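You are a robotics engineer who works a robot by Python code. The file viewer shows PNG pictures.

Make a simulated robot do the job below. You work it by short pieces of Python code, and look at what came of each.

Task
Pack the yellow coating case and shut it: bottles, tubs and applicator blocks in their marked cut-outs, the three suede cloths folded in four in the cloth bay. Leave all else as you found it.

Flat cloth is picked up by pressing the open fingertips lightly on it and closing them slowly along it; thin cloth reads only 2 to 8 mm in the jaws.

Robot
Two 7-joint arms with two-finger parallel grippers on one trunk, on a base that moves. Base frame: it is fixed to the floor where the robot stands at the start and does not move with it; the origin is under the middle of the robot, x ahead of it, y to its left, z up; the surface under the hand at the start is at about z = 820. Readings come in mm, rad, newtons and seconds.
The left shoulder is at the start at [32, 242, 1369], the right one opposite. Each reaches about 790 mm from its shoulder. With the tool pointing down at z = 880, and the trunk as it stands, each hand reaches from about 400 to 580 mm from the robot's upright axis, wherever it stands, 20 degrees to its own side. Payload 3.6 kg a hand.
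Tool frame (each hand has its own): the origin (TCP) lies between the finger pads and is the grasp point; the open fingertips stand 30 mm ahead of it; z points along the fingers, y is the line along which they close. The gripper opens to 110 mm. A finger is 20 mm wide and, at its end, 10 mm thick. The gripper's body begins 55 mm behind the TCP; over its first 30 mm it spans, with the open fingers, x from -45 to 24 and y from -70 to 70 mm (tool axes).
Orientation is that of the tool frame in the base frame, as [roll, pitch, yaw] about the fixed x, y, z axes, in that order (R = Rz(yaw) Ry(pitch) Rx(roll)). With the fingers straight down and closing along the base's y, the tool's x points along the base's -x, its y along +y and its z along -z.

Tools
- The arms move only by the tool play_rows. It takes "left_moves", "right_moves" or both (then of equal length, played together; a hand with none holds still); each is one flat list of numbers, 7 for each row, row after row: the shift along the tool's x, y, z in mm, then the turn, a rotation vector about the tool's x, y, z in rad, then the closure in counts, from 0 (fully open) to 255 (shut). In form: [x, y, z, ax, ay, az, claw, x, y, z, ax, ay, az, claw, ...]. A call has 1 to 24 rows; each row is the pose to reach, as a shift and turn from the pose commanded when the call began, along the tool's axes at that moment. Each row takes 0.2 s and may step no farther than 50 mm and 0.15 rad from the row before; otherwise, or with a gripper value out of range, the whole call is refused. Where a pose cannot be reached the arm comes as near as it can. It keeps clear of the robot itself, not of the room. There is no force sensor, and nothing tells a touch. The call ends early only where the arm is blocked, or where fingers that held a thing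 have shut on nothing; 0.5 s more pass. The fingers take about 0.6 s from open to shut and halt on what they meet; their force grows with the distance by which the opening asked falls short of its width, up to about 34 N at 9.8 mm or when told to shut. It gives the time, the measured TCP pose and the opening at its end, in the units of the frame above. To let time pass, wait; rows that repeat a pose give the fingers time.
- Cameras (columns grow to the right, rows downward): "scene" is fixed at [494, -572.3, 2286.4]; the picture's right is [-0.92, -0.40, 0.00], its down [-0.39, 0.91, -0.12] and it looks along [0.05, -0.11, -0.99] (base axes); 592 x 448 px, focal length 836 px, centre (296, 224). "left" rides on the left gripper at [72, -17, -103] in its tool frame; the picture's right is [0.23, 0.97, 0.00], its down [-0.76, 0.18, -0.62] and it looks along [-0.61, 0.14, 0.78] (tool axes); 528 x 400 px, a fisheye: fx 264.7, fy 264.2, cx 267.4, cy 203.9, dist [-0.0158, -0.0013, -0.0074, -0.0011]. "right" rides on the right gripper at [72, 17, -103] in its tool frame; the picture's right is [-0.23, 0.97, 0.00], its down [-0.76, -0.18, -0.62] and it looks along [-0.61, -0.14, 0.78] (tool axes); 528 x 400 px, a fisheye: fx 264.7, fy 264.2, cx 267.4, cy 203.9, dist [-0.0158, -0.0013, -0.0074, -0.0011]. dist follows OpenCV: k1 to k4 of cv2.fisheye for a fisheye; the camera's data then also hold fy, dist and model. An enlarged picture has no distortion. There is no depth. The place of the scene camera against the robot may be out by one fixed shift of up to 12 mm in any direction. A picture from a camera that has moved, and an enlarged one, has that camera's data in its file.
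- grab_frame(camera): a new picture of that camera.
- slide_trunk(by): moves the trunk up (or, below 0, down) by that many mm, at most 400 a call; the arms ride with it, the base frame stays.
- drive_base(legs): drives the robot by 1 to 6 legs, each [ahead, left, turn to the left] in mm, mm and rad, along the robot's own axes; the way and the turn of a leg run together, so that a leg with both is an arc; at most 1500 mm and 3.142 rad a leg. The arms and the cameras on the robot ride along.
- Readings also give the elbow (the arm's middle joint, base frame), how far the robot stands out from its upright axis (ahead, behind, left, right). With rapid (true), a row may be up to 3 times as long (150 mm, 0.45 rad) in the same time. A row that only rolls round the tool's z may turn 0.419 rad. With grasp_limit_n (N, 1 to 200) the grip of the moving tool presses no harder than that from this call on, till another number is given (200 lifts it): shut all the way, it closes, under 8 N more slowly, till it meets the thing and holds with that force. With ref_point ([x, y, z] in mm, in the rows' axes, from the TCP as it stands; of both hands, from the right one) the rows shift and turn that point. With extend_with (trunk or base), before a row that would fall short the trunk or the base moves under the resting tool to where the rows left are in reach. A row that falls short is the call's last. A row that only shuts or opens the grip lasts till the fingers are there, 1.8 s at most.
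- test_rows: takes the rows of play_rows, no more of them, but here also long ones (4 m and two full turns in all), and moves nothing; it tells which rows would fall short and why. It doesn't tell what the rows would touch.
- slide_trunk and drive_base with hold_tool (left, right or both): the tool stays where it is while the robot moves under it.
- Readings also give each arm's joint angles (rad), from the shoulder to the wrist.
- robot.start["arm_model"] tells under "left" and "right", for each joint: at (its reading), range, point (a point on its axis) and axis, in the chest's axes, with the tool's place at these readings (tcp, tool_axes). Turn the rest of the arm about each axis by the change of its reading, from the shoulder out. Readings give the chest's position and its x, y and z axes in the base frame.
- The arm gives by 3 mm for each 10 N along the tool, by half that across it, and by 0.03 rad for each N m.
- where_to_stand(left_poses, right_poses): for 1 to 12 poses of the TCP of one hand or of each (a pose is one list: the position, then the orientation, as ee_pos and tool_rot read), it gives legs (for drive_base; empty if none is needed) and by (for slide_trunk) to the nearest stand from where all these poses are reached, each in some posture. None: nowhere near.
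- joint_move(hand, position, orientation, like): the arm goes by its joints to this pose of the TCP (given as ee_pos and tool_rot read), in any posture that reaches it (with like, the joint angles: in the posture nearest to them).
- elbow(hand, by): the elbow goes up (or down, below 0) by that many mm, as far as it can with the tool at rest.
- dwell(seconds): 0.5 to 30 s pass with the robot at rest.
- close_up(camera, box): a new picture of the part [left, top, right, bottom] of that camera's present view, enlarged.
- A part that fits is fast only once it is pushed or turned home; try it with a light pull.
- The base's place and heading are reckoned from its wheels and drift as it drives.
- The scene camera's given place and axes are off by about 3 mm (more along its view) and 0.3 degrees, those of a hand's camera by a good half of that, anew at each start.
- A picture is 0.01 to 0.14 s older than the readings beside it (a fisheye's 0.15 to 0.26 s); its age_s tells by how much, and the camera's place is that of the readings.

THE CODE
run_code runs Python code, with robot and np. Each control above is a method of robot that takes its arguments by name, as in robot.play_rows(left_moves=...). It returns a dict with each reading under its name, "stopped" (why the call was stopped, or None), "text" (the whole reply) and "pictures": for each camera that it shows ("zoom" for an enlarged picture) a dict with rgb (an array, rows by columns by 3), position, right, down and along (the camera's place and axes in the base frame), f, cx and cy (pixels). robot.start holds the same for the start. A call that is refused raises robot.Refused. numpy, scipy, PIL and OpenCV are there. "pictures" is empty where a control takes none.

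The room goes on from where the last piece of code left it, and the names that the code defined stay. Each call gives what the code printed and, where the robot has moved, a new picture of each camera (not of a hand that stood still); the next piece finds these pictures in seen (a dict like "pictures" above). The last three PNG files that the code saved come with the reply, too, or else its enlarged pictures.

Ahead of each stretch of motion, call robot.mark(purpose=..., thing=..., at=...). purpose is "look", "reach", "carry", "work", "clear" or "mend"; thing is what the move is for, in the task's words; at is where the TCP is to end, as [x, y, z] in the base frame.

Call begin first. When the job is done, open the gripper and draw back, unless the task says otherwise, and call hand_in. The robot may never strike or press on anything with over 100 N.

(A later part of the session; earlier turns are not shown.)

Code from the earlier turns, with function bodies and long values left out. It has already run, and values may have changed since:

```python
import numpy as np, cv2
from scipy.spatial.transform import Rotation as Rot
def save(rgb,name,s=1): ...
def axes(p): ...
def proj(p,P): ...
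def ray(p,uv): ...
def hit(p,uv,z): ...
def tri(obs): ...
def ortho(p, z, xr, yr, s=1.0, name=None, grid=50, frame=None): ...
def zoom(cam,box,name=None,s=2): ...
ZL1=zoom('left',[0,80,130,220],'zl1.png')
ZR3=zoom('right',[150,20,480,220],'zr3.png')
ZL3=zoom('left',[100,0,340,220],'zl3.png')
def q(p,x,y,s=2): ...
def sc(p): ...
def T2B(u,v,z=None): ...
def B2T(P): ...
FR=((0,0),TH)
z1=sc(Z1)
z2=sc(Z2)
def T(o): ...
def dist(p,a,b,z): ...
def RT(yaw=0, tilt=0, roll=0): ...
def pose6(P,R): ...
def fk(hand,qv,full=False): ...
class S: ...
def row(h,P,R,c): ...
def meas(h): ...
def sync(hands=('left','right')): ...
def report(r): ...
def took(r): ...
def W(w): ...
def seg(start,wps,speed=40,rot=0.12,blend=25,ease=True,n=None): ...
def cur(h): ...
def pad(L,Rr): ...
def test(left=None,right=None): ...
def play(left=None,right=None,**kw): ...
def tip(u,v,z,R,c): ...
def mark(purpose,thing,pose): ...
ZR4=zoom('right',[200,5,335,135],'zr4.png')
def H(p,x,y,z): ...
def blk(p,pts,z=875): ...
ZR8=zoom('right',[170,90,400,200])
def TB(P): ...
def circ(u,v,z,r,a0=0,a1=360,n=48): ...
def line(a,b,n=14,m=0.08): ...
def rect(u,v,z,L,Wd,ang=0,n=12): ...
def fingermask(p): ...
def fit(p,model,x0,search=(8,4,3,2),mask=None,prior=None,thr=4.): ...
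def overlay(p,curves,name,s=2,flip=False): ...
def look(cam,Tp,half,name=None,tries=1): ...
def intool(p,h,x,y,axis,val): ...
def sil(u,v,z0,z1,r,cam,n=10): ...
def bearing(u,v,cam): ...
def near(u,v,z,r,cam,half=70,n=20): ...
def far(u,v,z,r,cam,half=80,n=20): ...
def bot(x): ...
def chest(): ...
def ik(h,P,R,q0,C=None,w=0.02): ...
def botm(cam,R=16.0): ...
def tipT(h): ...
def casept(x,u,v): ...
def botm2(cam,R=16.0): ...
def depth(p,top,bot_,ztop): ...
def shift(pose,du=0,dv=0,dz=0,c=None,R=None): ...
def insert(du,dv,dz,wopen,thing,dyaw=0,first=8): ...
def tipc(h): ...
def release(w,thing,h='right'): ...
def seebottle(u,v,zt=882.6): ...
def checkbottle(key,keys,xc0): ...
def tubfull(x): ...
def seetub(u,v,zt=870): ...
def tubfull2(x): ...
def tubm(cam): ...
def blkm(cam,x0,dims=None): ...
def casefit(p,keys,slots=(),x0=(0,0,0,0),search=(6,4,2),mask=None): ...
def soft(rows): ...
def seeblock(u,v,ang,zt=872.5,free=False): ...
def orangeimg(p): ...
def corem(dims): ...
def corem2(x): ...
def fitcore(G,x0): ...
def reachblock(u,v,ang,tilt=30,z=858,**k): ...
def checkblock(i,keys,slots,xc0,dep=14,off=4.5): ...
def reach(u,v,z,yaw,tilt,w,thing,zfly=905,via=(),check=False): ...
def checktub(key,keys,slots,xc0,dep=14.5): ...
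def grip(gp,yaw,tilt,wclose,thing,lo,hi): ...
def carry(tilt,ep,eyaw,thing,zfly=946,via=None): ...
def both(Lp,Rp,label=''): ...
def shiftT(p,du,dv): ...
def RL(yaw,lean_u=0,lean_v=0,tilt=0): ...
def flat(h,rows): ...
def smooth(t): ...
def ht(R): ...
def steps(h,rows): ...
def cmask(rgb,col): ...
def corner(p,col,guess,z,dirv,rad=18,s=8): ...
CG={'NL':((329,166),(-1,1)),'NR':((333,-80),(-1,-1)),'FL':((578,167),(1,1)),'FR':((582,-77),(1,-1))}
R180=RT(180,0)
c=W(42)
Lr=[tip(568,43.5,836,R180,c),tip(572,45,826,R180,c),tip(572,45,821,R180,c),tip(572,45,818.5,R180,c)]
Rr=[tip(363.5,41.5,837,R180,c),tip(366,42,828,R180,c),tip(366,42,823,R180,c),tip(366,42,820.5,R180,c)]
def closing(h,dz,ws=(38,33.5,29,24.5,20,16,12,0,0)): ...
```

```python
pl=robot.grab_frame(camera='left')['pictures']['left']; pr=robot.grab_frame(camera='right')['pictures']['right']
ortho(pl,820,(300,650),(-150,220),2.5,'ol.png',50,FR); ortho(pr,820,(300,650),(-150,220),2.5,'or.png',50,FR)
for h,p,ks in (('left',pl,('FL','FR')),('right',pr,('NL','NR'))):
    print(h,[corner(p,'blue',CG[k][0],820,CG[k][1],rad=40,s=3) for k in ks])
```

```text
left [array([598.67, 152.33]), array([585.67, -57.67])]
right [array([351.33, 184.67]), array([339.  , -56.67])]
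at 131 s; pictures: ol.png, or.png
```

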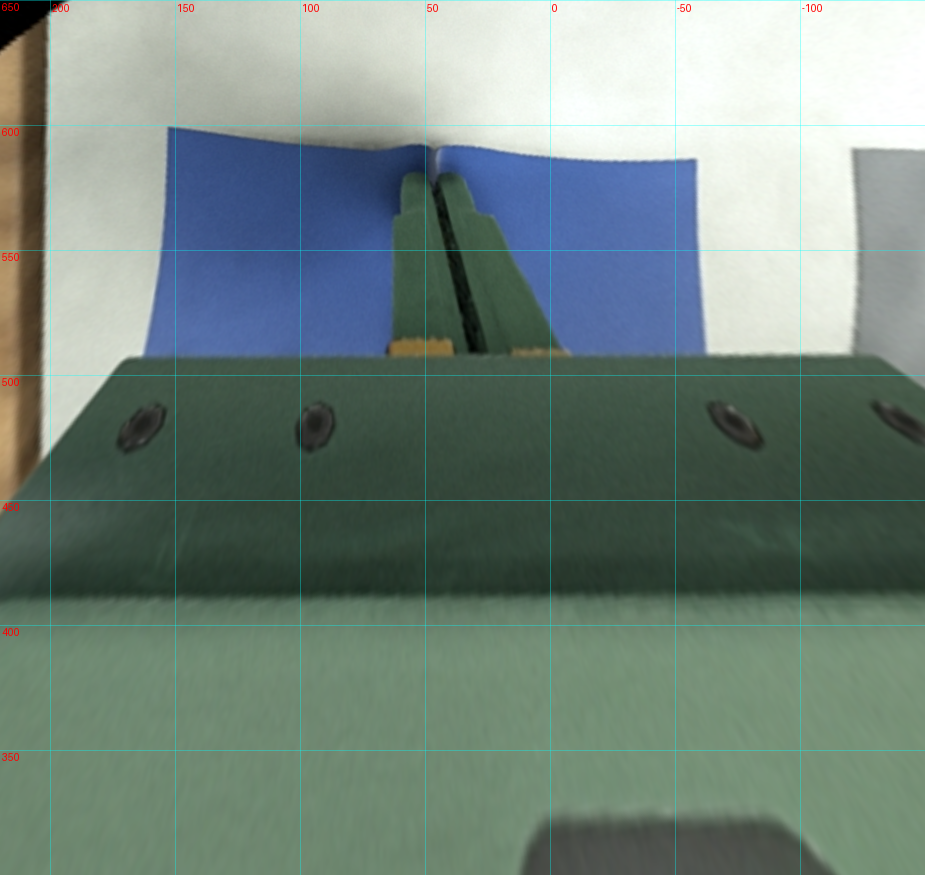

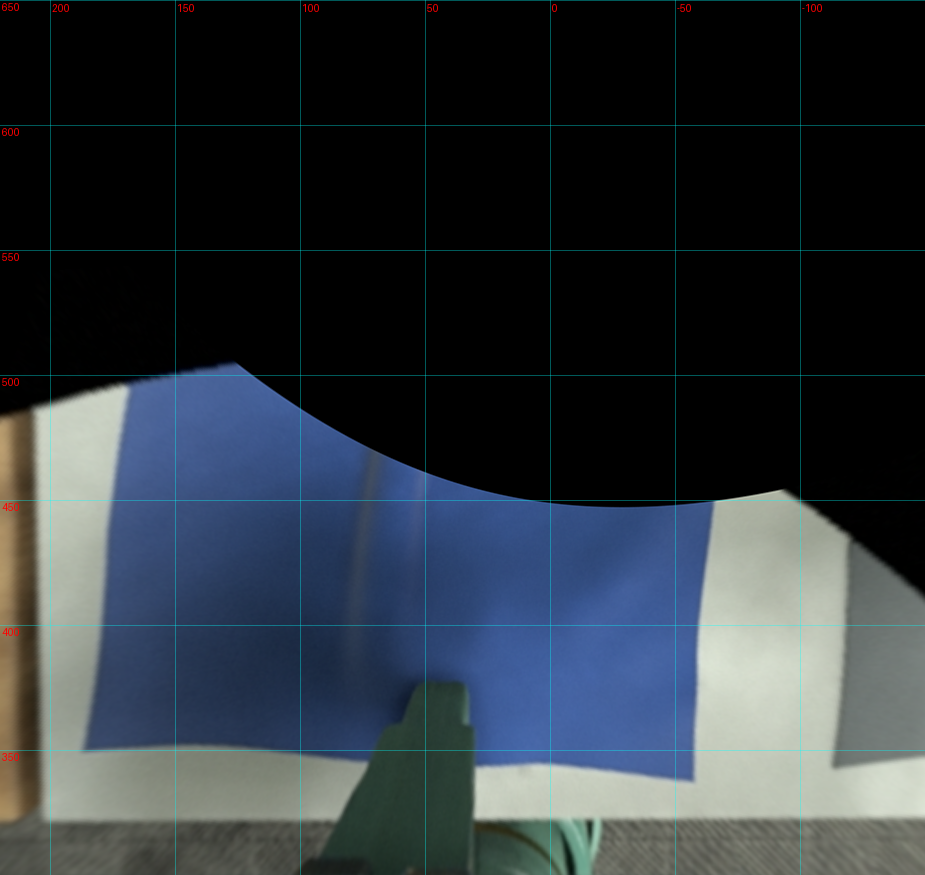

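```python
c=W(42)
Rr=[tip(366,43,826,R180,W(0)),tip(367,52,831,R180,W(30)),tip(368,60,831,R180,c),tip(368,62,827,R180,c),tip(368,62,821.5,R180,c),tip(368,62,817.6,R180,c)]
mark('mend','blue suede cloth',Rr[-1]); play(right=Rr)
print(S.last['right_grip_width'])
```

```text
t 133.1 stopped: None
  left T [571.47  45.22 849.7 ] tip [571.26  45.2  819.7 ] w 2.2 elbow [ 462.66  312.51 1026.  ] q [1.53, 0.22, -1.42, 1.52, -2.5, 2.02, 0.61]
  right T [367.95  62.61 849.3 ] tip [368.01  62.45 819.3 ] w 42.0 elbow [ 442.11 -206.76  965.8 ] q [1.32, 0.08, -1.45, 2.1, 2.09, -2.39, -0.3]
    right err T [-0.05  0.61  1.7 ] rot deg [-0.34  0.02 -0.34]
42.0
at 133 s; pictures: scene, right
```

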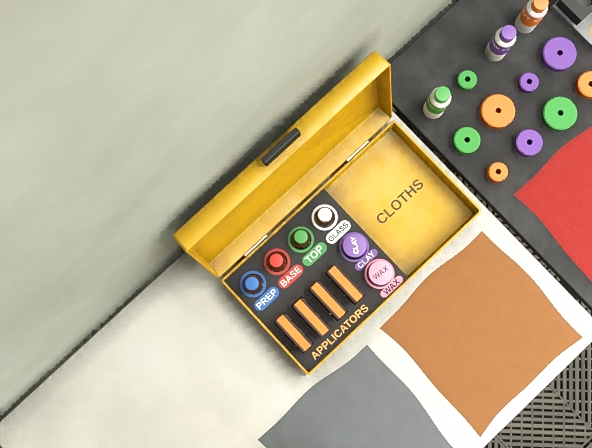

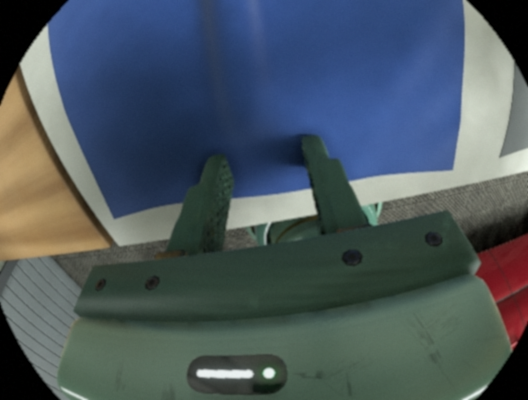

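```python
Rl=RL(180,0,-0.55); p=tip(368,62,817.3,Rl,W(42))
ws=(42,38,33.5,29,24.5,20,16,12,0,0)
Rr=[(p[0]+np.array([0,0,-0.06*i]),Rl,W(w)) for i,w in enumerate(ws)]
mark('work','blue suede cloth',Rr[-1]); play(right=Rr)
b=look('right',(366,62,825),70,'b.png')
```

```text
t 140.6 stopped: None
  left T [571.37  45.18 849.7 ] tip [571.16  45.16 819.7 ] w 2.2 elbow [ 462.66  312.51 1026.  ] q [1.53, 0.22, -1.42, 1.52, -2.5, 2.02, 0.61]
  right T [368.4   61.83 849.  ] tip [368.37  61.57 819.  ] w 4.5 elbow [ 442.07 -206.66  967.1 ] q [1.33, 0.08, -1.45, 2.1, 2.1, -2.38, -0.3]
    right err T [ 0.4  -0.46  2.24] rot deg [ 0.08  0.03 -0.16]
at 141 s; pictures: scene, right, b.png
```

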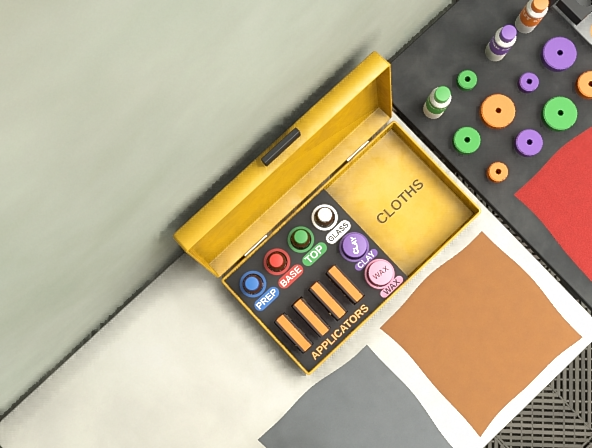

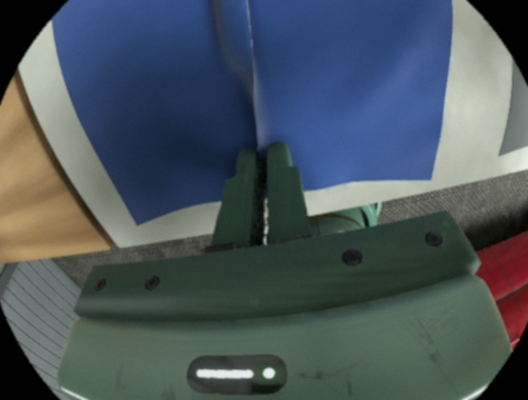

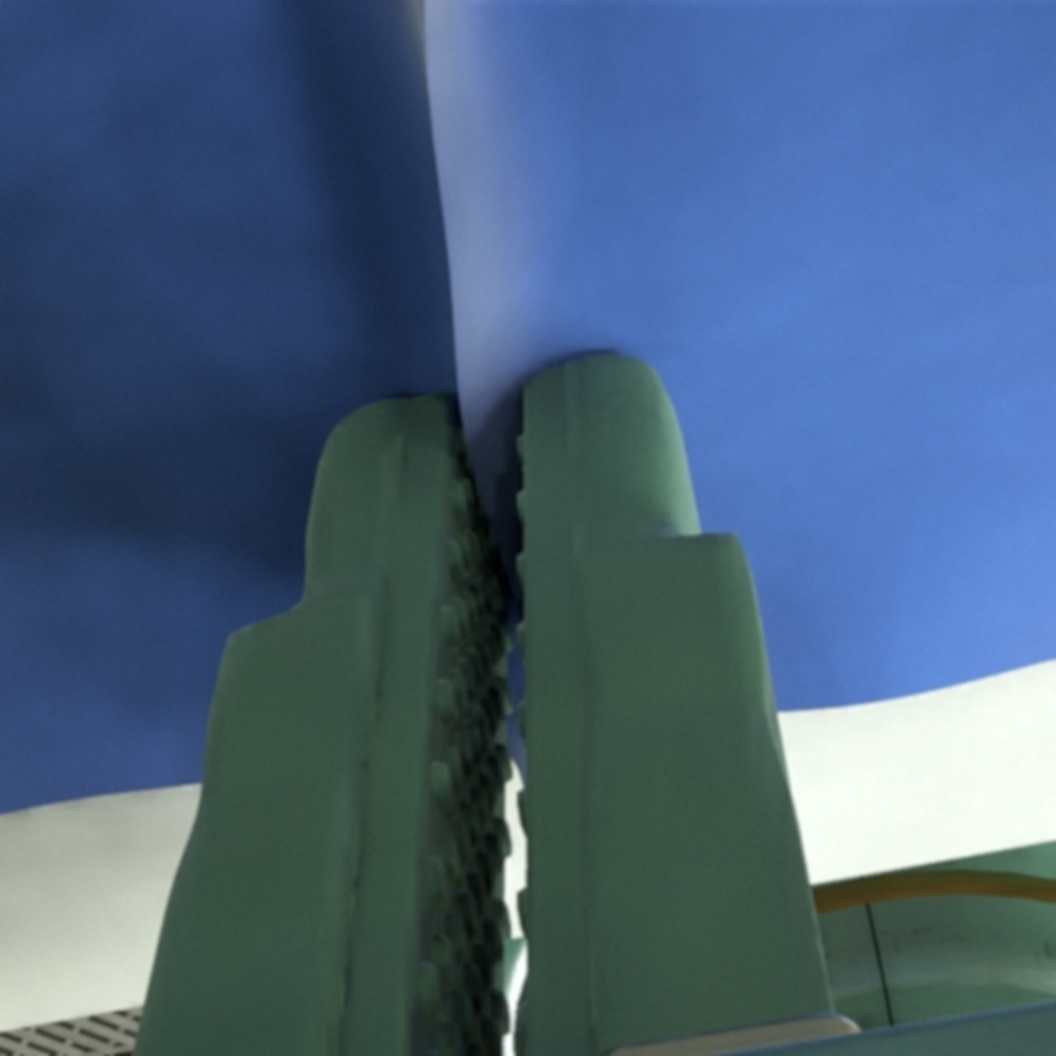

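```python
Lr=[];Rr=[]
for dz,f in ((4,0),(14,0),(34,.05),(60,.2),(90,.45),(118,.72),(138,.92),(146,1),(147,1)):
    Lr.append(tip(571.6,45.2+(-20-45.2)*f,819.5+dz,R180,255)); Rr.append(tip(367.9,61.6+(-20-61.6)*f,819.3+dz,R180,255))
mark('work','blue suede cloth',Rr[-1]); play(Lr,Rr)
a=zoom('left',[140,60,400,260],'a.png'); b=zoom('right',[130,20,400,240],'b.png')
```

```text
t 143.0 stopped: None
  left T [571.43 -19.89 997.4 ] tip [571.28 -19.94 967.4 ] w 2.2 elbow [ 473.21  246.11 1128.  ] q [1.85, 0.0, -1.37, 1.32, -2.36, 2.23, 0.53]
  right T [367.89 -19.74 995.5 ] tip [367.89 -19.79 965.5 ] w 1.8 elbow [ 466.19 -282.43 1116.1 ] q [1.8, 0.32, -1.26, 2.33, 2.61, -2.25, -0.3]
    left err T [-0.17  0.11  0.9 ] rot deg [0.03 0.3  0.01]
    right err T [-0.01  0.26 -0.8 ] rot deg [-0.08  0.04  0.12]
at 144 s; pictures: scene, right, left, a.png, b.png
```

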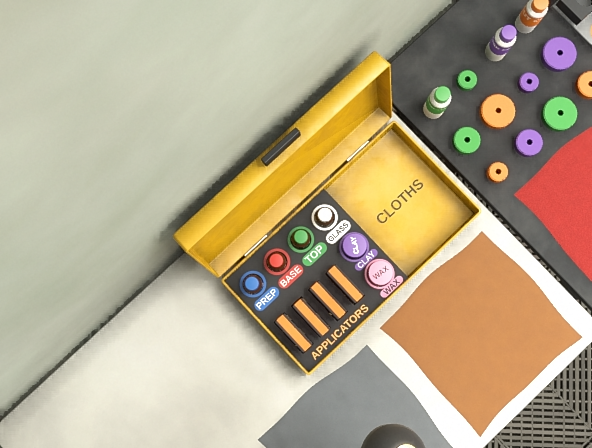

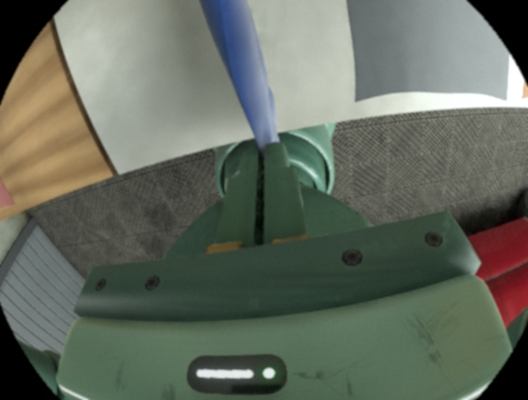

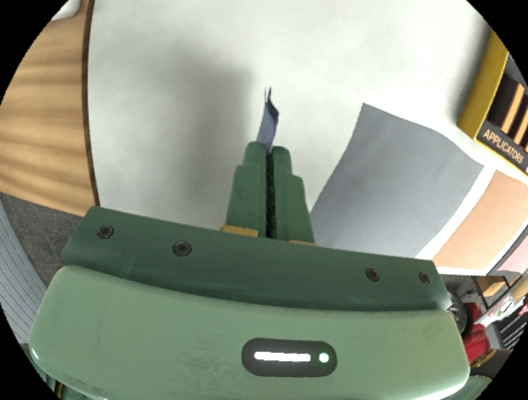

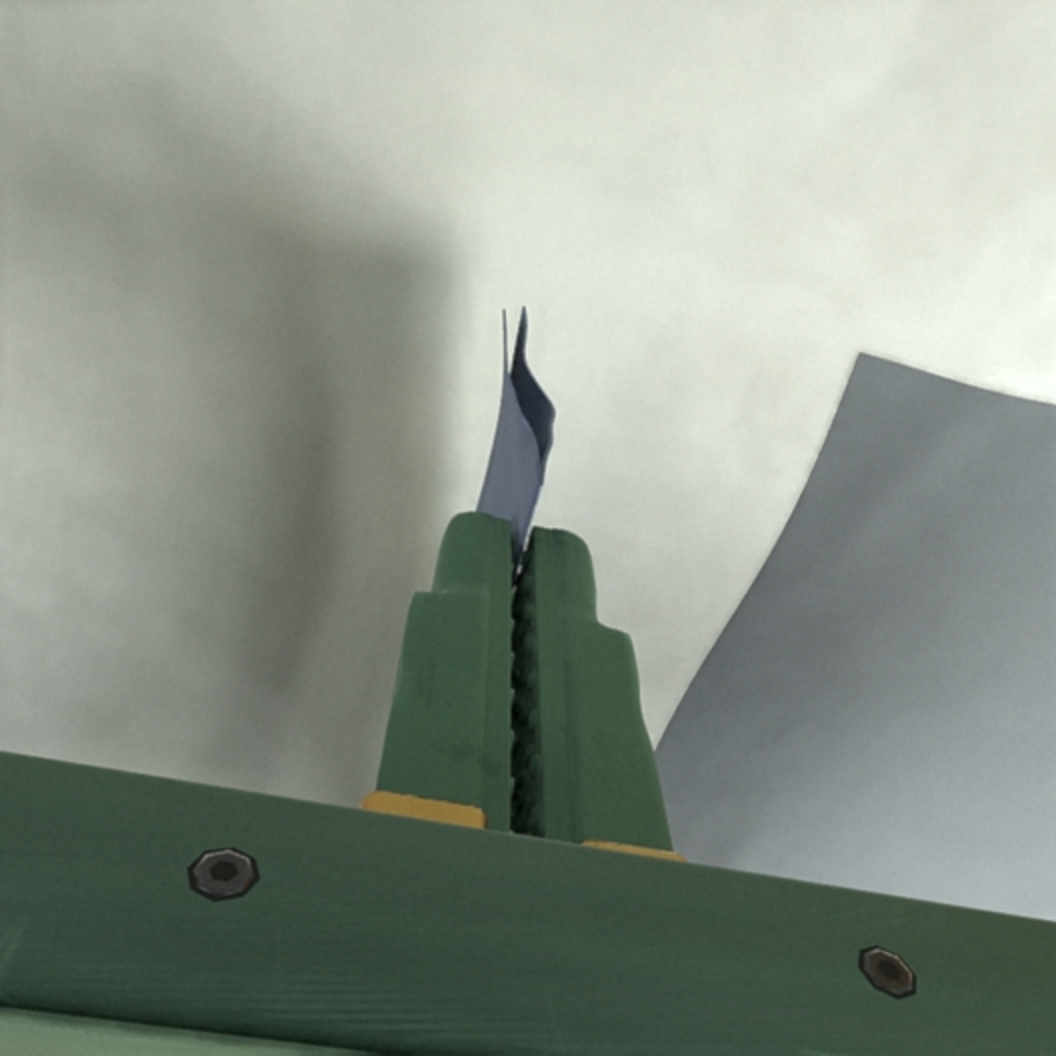

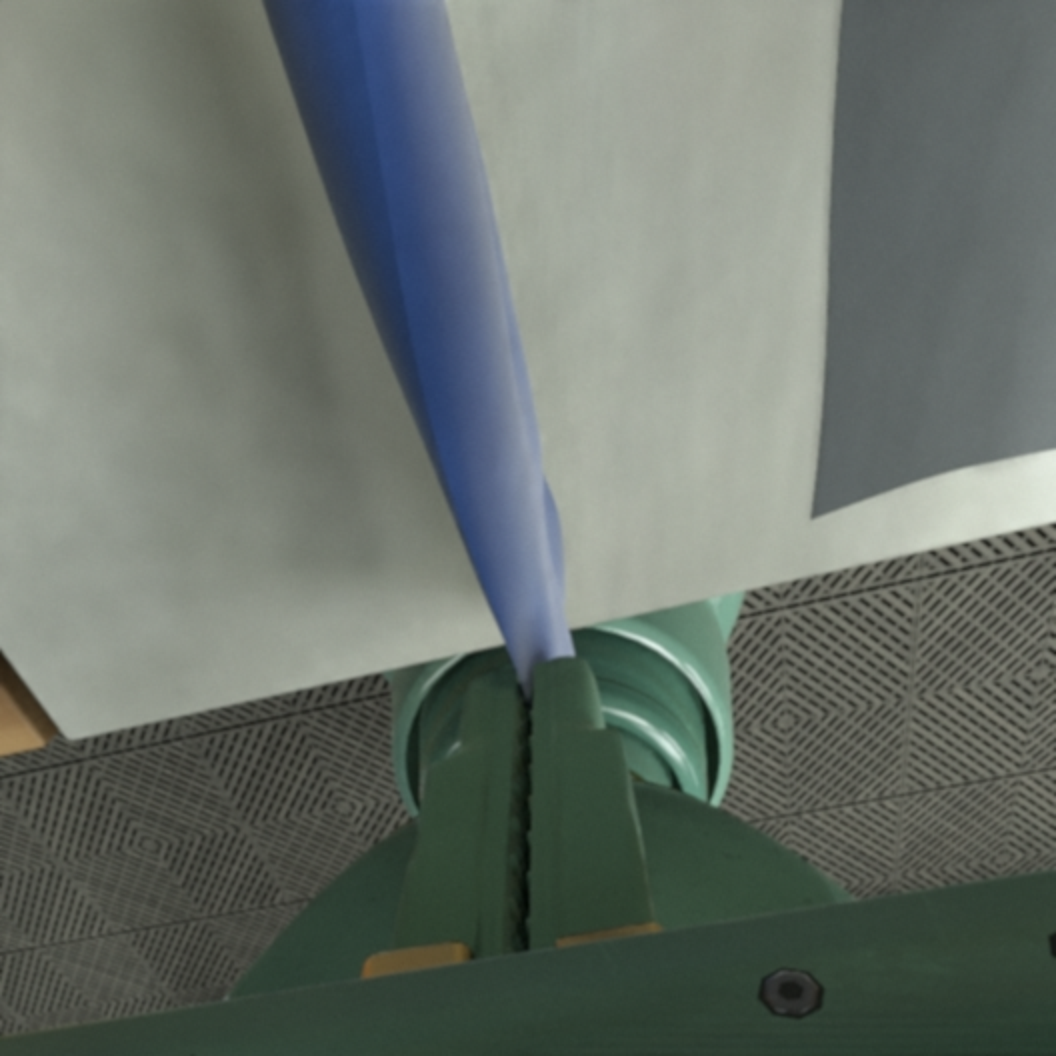

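```python
LAY=((5,958,0),(15,940,-3),(30,921,-7),(50,900,-11),(72,879,-15),(94,859,-19),(113,843,-22),(127,833,-25),(133,830,-25))
Lr=[tip(571.6,-20+d,z,RL(180,0,lv),255) for d,z,lv in LAY]; Rr=[tip(367.9,-20+d,z+.3,RL(180,0,lv),255) for d,z,lv in LAY]
OUT=((133.5,830.5,-25,16),(142,832,-25,22),(158,836,-24,24),(172,852,-20,26),(178,880,-12,30))
L2=[tip(571.6,-20+d,z,RL(180,0,lv),W(w)) for d,z,lv,w in OUT]; R2=[tip(367.9,-20+d,z+.3,RL(180,0,lv),W(w)) for d,z,lv,w in OUT]
if test(Lr+L2,Rr+R2):
    mark('work','blue suede cloth',Rr[-1]); play(Lr,Rr)
    a=zoom('left',[180,40,460,260],'a.png'); b=zoom('right',[180,10,460,240],'b.png')
```

```text
test 14 rows: right hand would fall short: row 13 (row 13: joint 2, 6 at its end (1 is at the shoulder); short by 22.0 mm and 0.07 rad; the last pose is in reach with the trunk moved by 50.0 mm; with extend_with the robot looks for a place from which the rows are in reach)
at 144 s; pictures: scene
```

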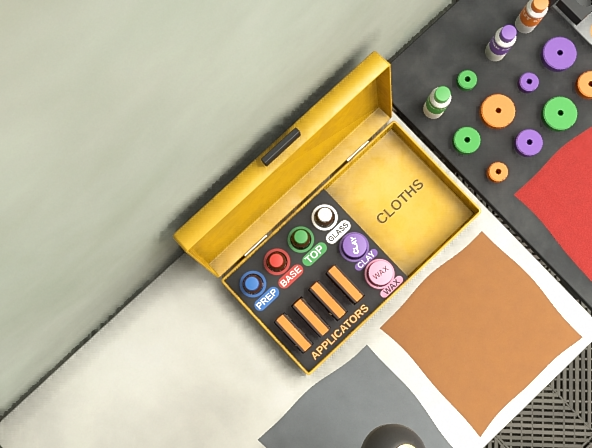

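```python
LAY=((0,957,0),(3,940,-3),(13,921,-7),(31,900,-11),(53,879,-15),(75,859,-18),(94,843,-21),(108,833,-23),(114,830,-23))
Lr=[tip(571.6,-20+d,z,RL(180,0,lv),255) for d,z,lv in LAY]; Rr=[tip(367.9,-20+d,z+.3,RL(180,0,lv),255) for d,z,lv in LAY]
OUT=((115,830.5,-23,16),(123,832,-23,22),(138,836,-21,24),(150,852,-15,26),(153,880,-8,30))
L2=[tip(571.6,-20+d,z,RL(180,0,lv),W(w)) for d,z,lv,w in OUT]; R2=[tip(367.9,-20+d,z+.3,RL(180,0,lv),W(w)) for d,z,lv,w in OUT]
if test(Lr+L2,Rr+R2):
    mark('work','blue suede cloth',Rr[-1]); play(Lr,Rr)
    a=zoom('left',[180,40,460,260],'a.png'); b=zoom('right',[180,10,460,240],'b.png')
```

```text
test 14 rows: every row is in reach
t 146.7 stopped: None
  left T [571.08 105.79 857.9 ] tip [570.97  94.07 830.29] w 2.0 elbow [409.95 413.68 976.  ] q [1.27, 0.55, -1.1, 1.77, -2.34, 1.76, 0.53]
  right T [368.32 105.41 856.4 ] tip [368.24  93.63 828.81] w 1.8 elbow [ 448.84  -97.08 1057.9 ] q [1.65, -0.28, -1.71, 1.67, 2.47, -2.38, -0.27]
    left err T [-0.52  0.07  0.28] rot deg [0.08 0.21 0.01]
    right err T [ 0.42 -0.31 -1.52] rot deg [-0.07  0.15 -0.11]
at 147 s; pictures: scene, right, left, a.png, b.png
```

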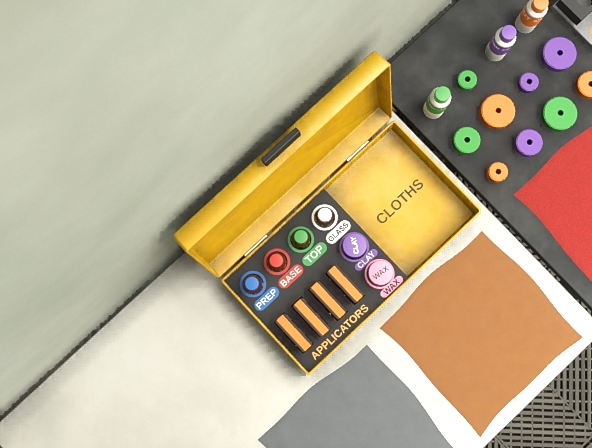

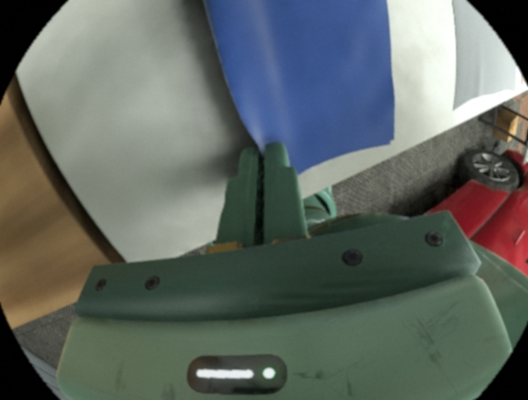

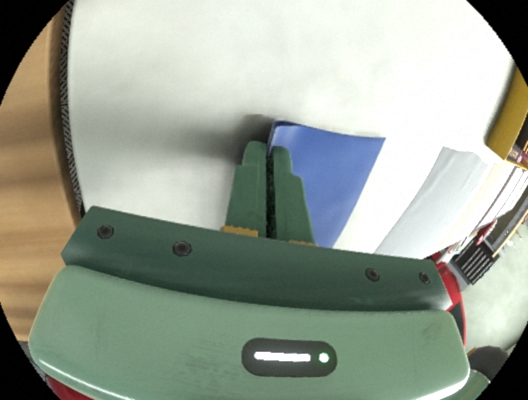

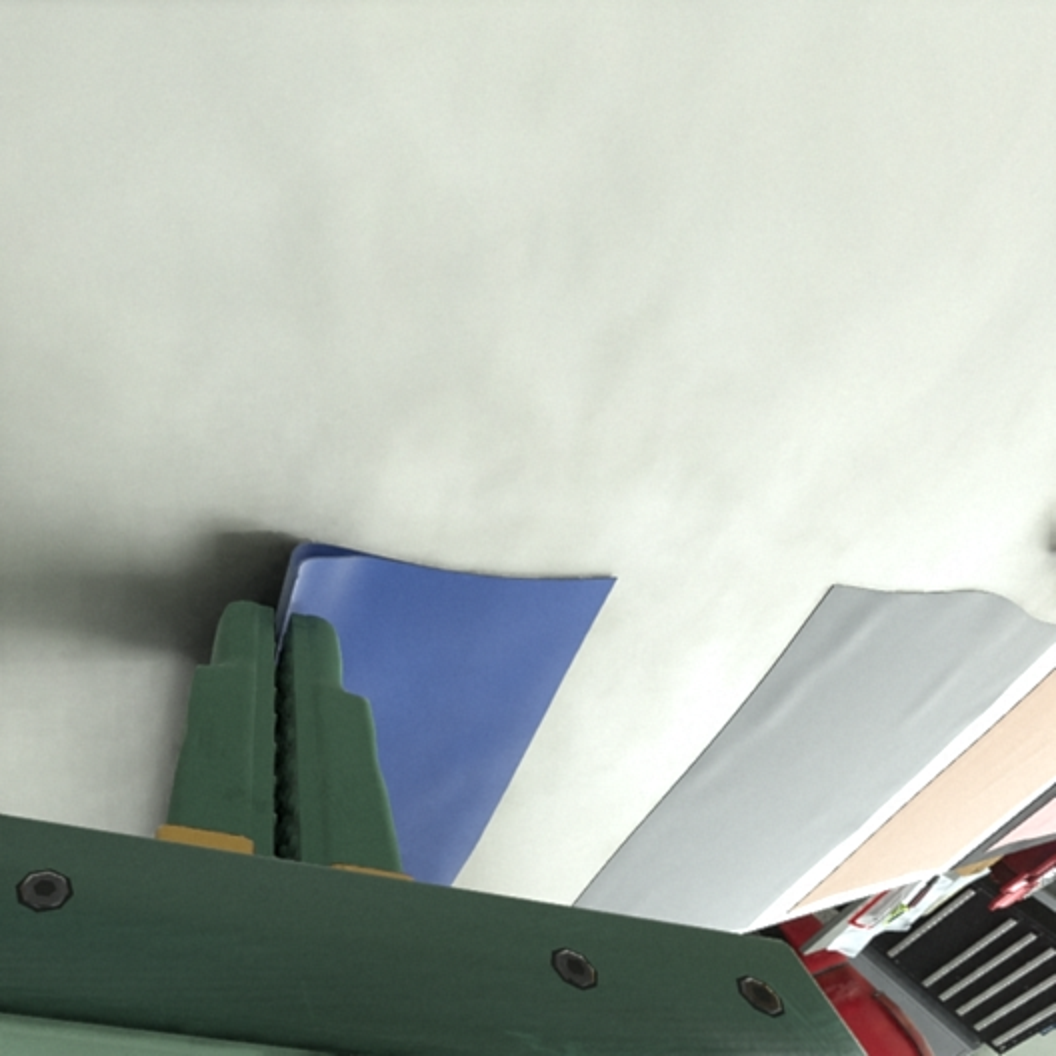

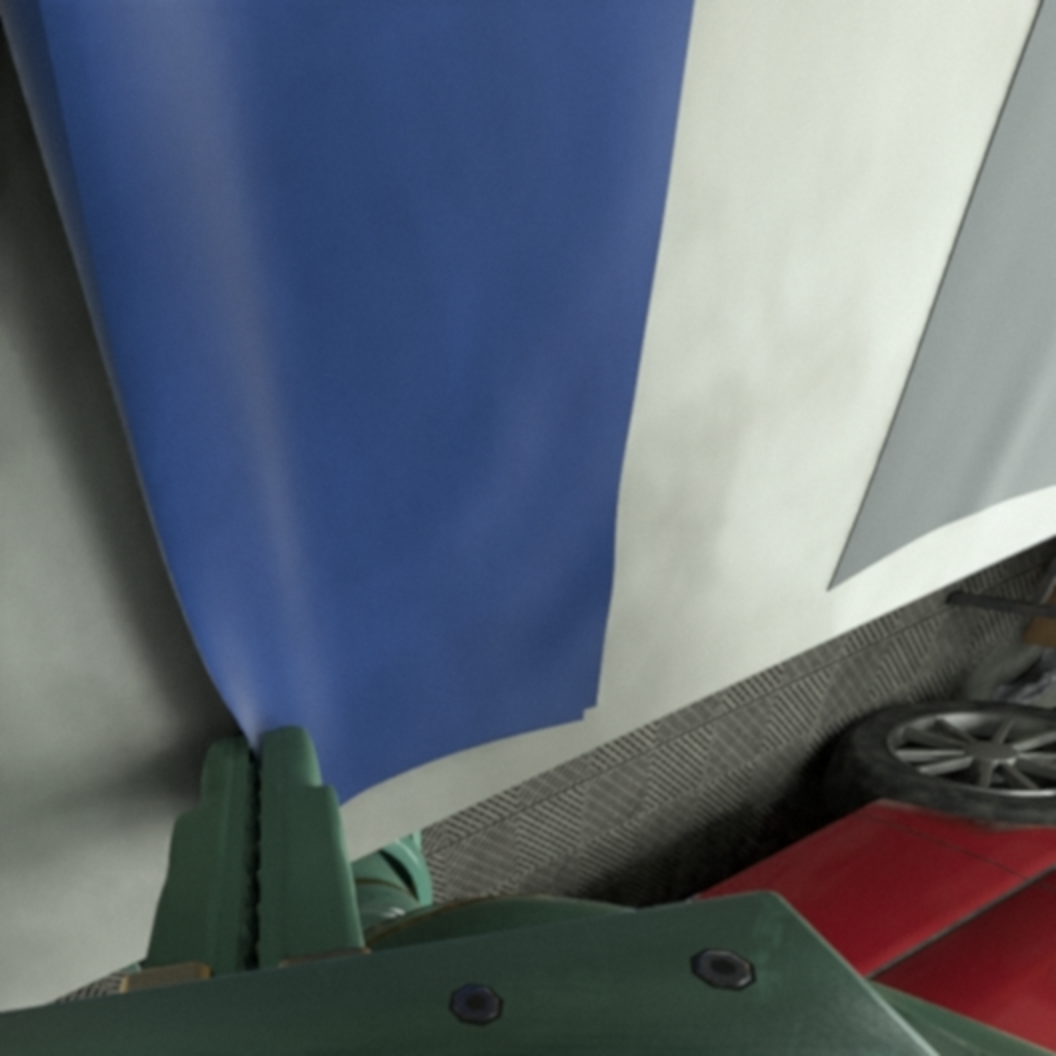

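```python
print('car',[H(b,x,y,0) for x,y in ((830,770),(700,830),(560,880))])
mark('clear','blue suede cloth',R2[-1]); play(L2,R2)
def turnin(uc,vl,vr,z=852,t2=10,w=44,n=14):
    tl=tipc('left'); tr=tipc('right'); A=[];B=[]
    lv=np.degrees(np.arcsin(B2T(cur('left')[1][:,2])[1]))
    for i in range(1,n+1):
        f=i/n; g=smooth(f); gu=smooth(min(1,max(0,(f-.25)/.75))); gz=smooth(max(0,(f-.5)/.5)); gv=smooth(min(1,f*1.7))
        A.append(tip(tl[0]+(uc-tl[0])*gu,tl[1]+(vl-tl[1])*g,tl[2]+(z-tl[2])*gz,RL(180+90*f,0,lv*(1-f),t2*min(1,f*1.3)),W(30+(w-30)*min(1,f*2))))
        B.append(tip(tr[0]+(uc-tr[0])*gu,tr[1]+(vr-tr[1])*gv,tr[2]+(z-tr[2])*gz,RL(180-90*f,0,lv*(1-f),t2*min(1,f*1.3)),W(30+(w-30)*min(1,f*2))))
    return A,B
for t2 in (5,8,10,12):
    A,B=turnin(468,92,8,t2=t2); print(t2,steps('left',A),steps('right',B)); test(A,B)
```

```text
car [array([ -847.76, -1857.17,     0.  ]), array([ -819.86, -1338.44,     0.  ]), array([-738.57, -838.51,    0.  ])]
t 148.2 stopped: None
  left T [570.21 137.14 910.4 ] tip [570.28 132.97 880.69] w 30.2 elbow [ 435.04  413.9  1042.9 ] q [1.54, 0.55, -1.25, 1.78, -2.38, 2.04, 0.51]
  right T [368.97 136.77 909.  ] tip [368.92 132.65 879.28] w 30.8 elbow [ 454.82 -110.83 1059.8 ] q [1.64, -0.23, -1.49, 1.76, 2.36, -2.33, -0.29]
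    left err T [-1.39 -0.03  0.69] rot deg [-0.04 -0.11  0.12]
    right err T [ 1.07 -0.41 -1.01] rot deg [0.15 0.06 0.12]
5 (np.float64(16.0), 0.113) (np.float64(23.5), 0.114)
test 14 rows: every row is in reach
8 (np.float64(16.0), 0.113) (np.float64(23.7), 0.114)
test 14 rows: every row is in reach
10 (np.float64(16.1), 0.114) (np.float64(23.8), 0.115)
test 14 rows: every row is in reach
12 (np.float64(16.1), 0.114) (np.float64(23.9), 0.116)
test 14 rows: every row is in reach
at 148 s; pictures: scene, right, left
```

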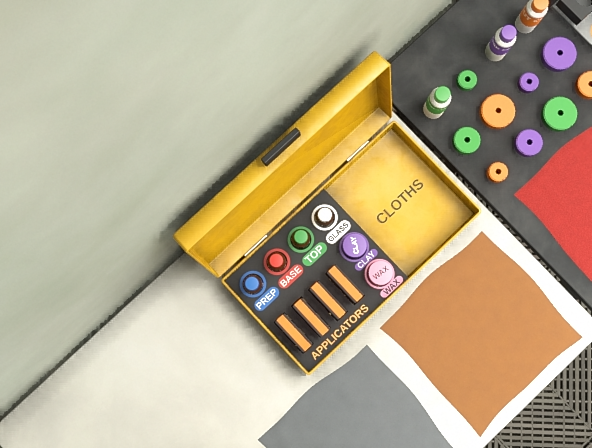

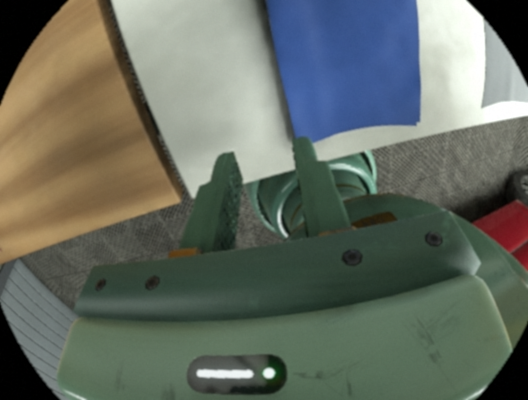

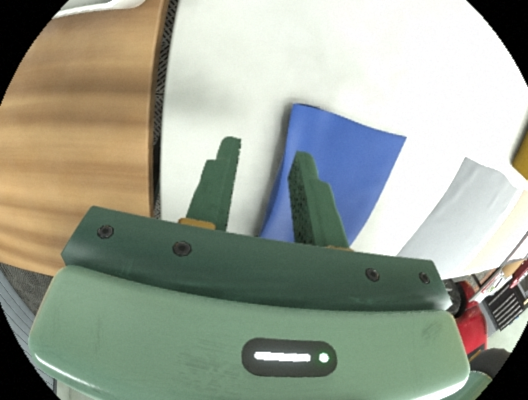

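```python
pl=zoom('left',[240,80,440,250]); pr=zoom('right',[240,0,450,170])
ortho(pl,821,(400,650),(-60,170),4,'ol.png',25,FR); ortho(pr,822,(300,520),(-60,170),4,'or.png',25,FR);
```

```text
at 148 s; pictures: ol.png, or.png
```

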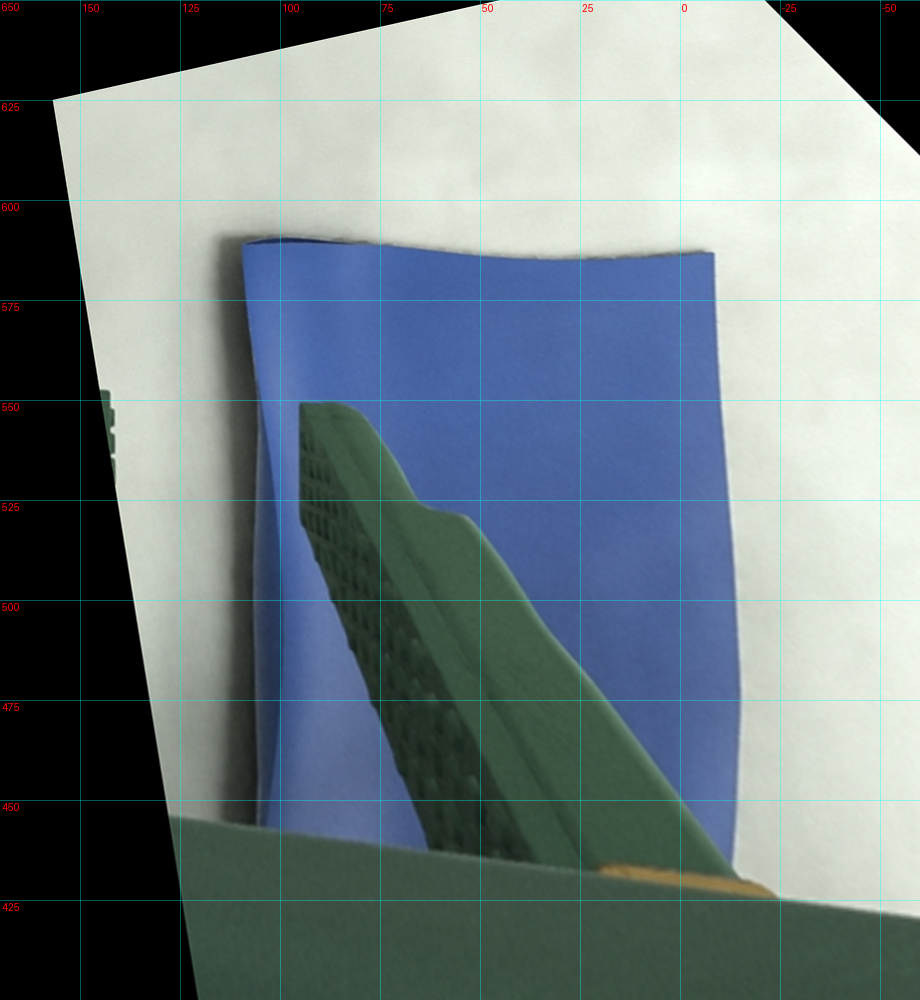

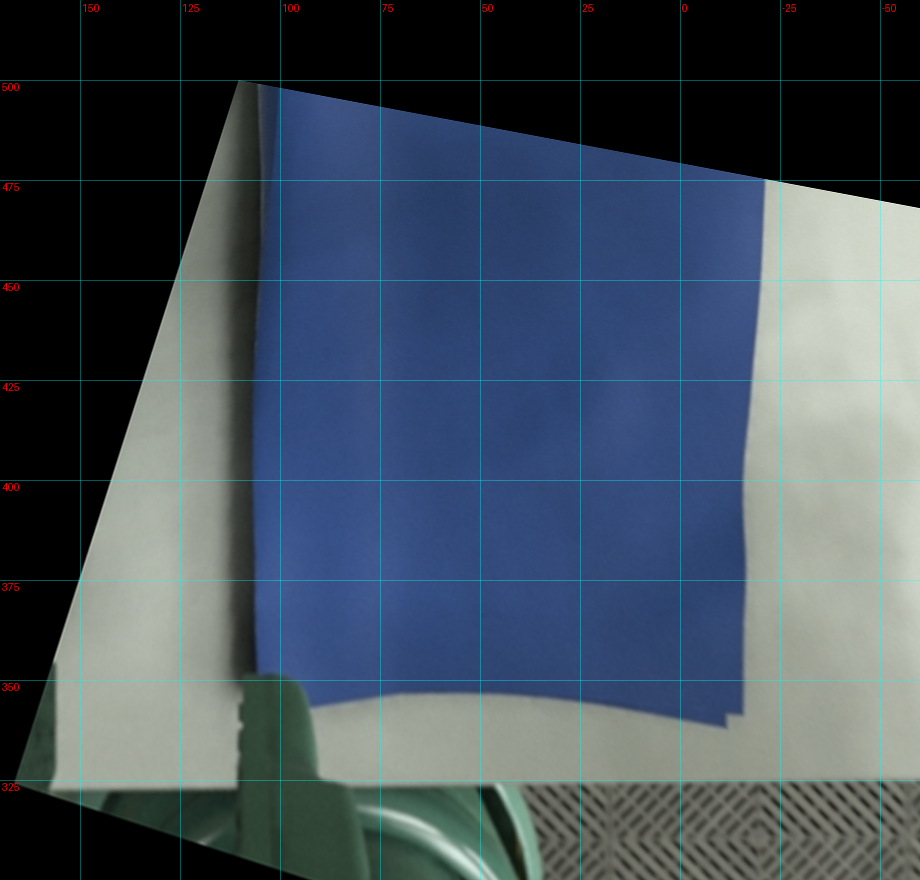

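```python
A,B=turnin(464,89,2,t2=10,z=850)
mark('reach','blue suede cloth',B[-1]); play(A,B); took(robot.dwell(seconds=0.5))
pl=robot.grab_frame(camera='left')['pictures']['left']; pr=robot.grab_frame(camera='right')['pictures']['right']
ortho(pl,821,(300,620),(-60,170),3,'ol.png',25,FR); ortho(pr,821,(300,620),(-60,170),3,'or.png',25,FR);
```

```text
t 152.0 stopped: None
  left T [463.74  94.34 880.1 ] tip [463.76  88.97 850.58] w 45.2 elbow [421.95 403.63 988.9 ] q [1.34, 0.52, -1.22, 2.15, -2.55, 2.09, 2.39]
  right T [463.89  -3.3  878.3 ] tip [463.88   1.87 848.75] w 44.8 elbow [ 444.55 -322.7  1032.2 ] q [1.53, 0.46, -1.43, 2.1, 1.96, -1.86, 0.63]
    left err T [-0.26  0.13  0.56] rot deg [-0.3   0.1   0.08]
    right err T [-0.11 -0.09 -1.24] rot deg [-0.07  0.07 -0.11]
t 152.5 stopped: None
  left T [463.74  94.34 880.1 ] tip [463.76  88.97 850.58] w 45.2 elbow [421.95 403.63 988.9 ] q [1.34, 0.52, -1.22, 2.15, -2.55, 2.09, 2.39]
  right T [463.98  -3.26 878.2 ] tip [463.97   1.91 848.65] w 44.8 elbow [ 444.55 -322.7  1032.2 ] q [1.53, 0.46, -1.43, 2.1, 1.96, -1.86, 0.62]
at 153 s; pictures: scene, right, left, ol.png, or.png
```

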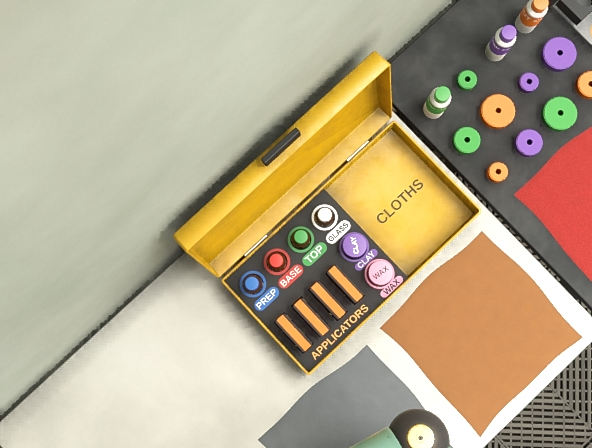

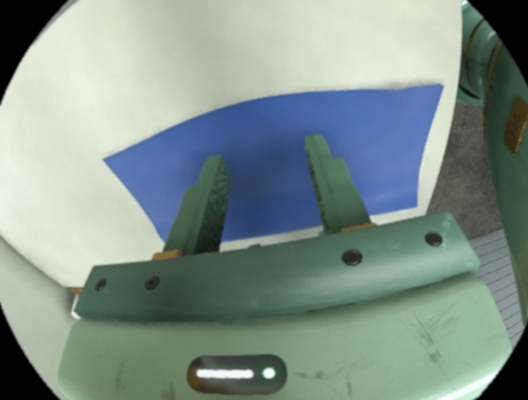

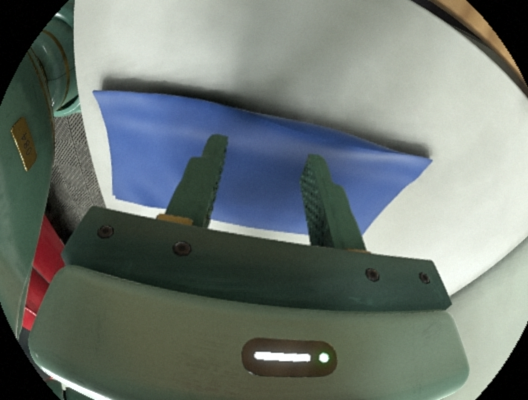

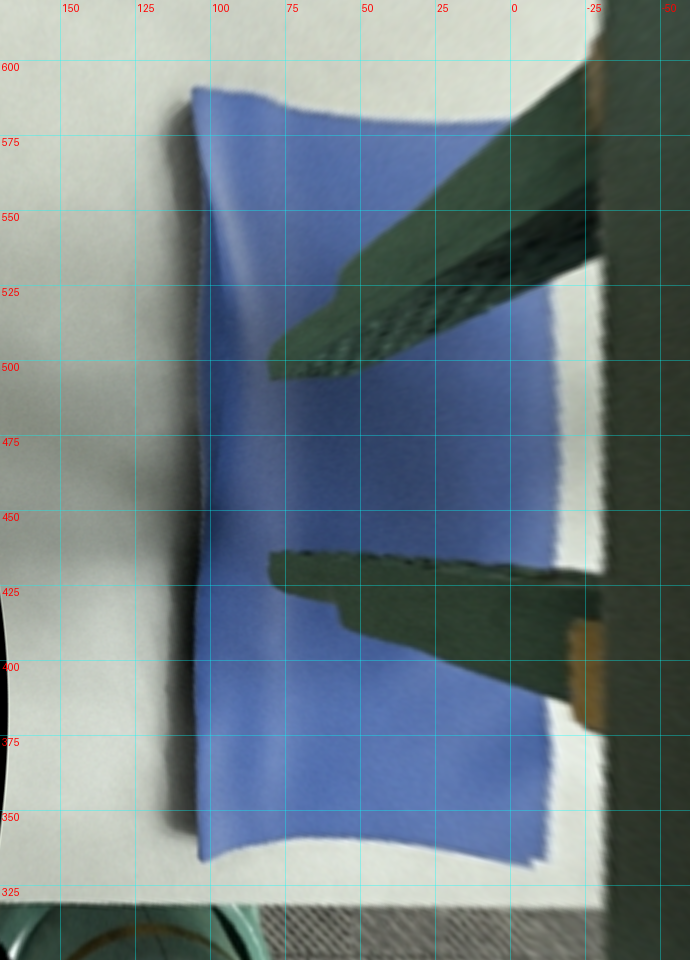

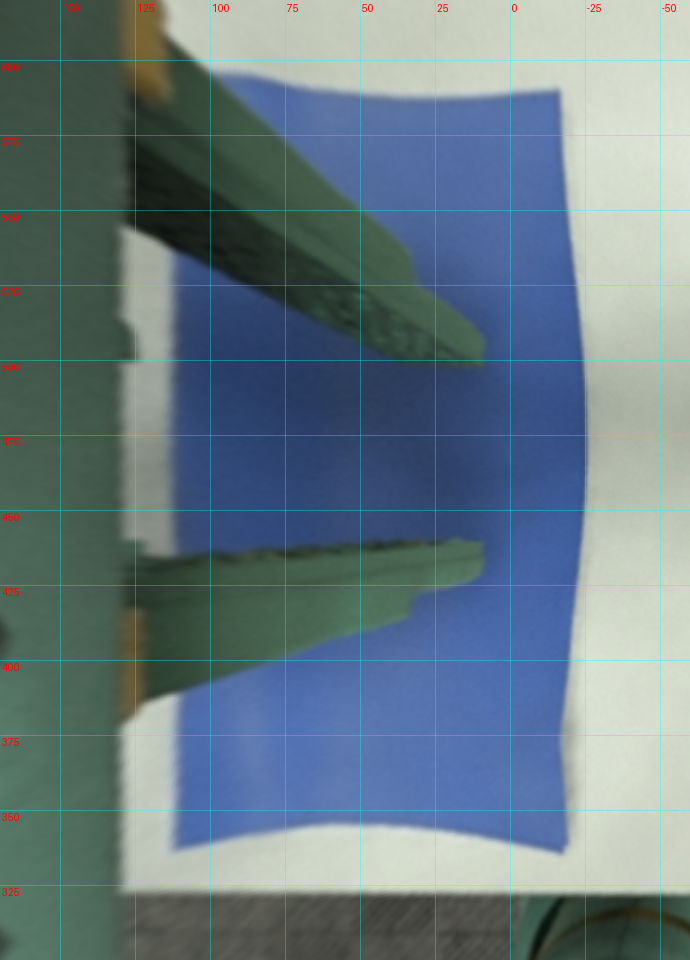

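```python
sync(); c=W(45); RLf=RT(270,10); RRt=RT(90,10)
Lr=[tip(461,89,838,RLf,c),tip(460,89,829,RLf,c),tip(460,89,823.5,RLf,c),tip(460,89,820,RLf,c)]
Rr=[tip(463,-2,838,RRt,c),tip(462.6,-4,830,RRt,c),tip(462.6,-4,824,RRt,c),tip(462.6,-4,820.8,RRt,c)]
def play(left=None,right=None,**kw):
    left,right=pad(left,right); N=len(left or right)
    for i in range(0,N,24):
        k=dict(kw)
        if left: k['left_moves']=flat('left',left[i:i+24])
        if right: k['right_moves']=flat('right',right[i:i+24])
        r=took(robot.play_rows(**k)); S.err={}
        for h,rows in (('left',left),('right',right)):
            if rows:
                e=rows[min(i+24,N)-1]; S.cmd[h]=(e[0],e[1]); S.claw[h]=e[2]
                P,R=meas(h); S.err[h]=(B2T(P-e[0]),B2T(np.degrees(Rot.from_matrix(R@e[1].T).as_rotvec()))); print('   ',h,'err T',S.err[h][0],'rot deg T',S.err[h][1])
        if r['stopped']:
            print(r['text']); sync([h for h,x in (('left',left),('right',right)) if x]); raise RuntimeError('stopped: '+str(r['stopped']))
    return r
mark('reach','blue suede cloth',Rr[-1]); play(Lr,Rr)
a=look('left',(460,89,825),75,'a.png'); b=look('right',(462,-4,825),75,'b.png')
```

```text
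t 153.9 stopped: None
  left T [459.86  94.51 850.7 ] tip [459.89  89.49 821.12] w 45.0 elbow [415.04 404.98 974.  ] q [1.29, 0.52, -1.26, 2.15, -2.6, 2.05, 2.4]
  right T [462.12  -9.52 850.8 ] tip [462.12  -4.35 821.25] w 44.8 elbow [ 435.75 -329.8  1013.  ] q [1.46, 0.48, -1.45, 2.1, 1.87, -1.83, 0.59]
    left err T [-0.14  0.3   1.16] rot deg T [ 0.37 -0.03  0.14]
    right err T [-0.48 -0.31  0.46] rot deg T [-0.09  0.03 -0.11]
at 154 s; pictures: scene, right, left, a.png, b.png
```

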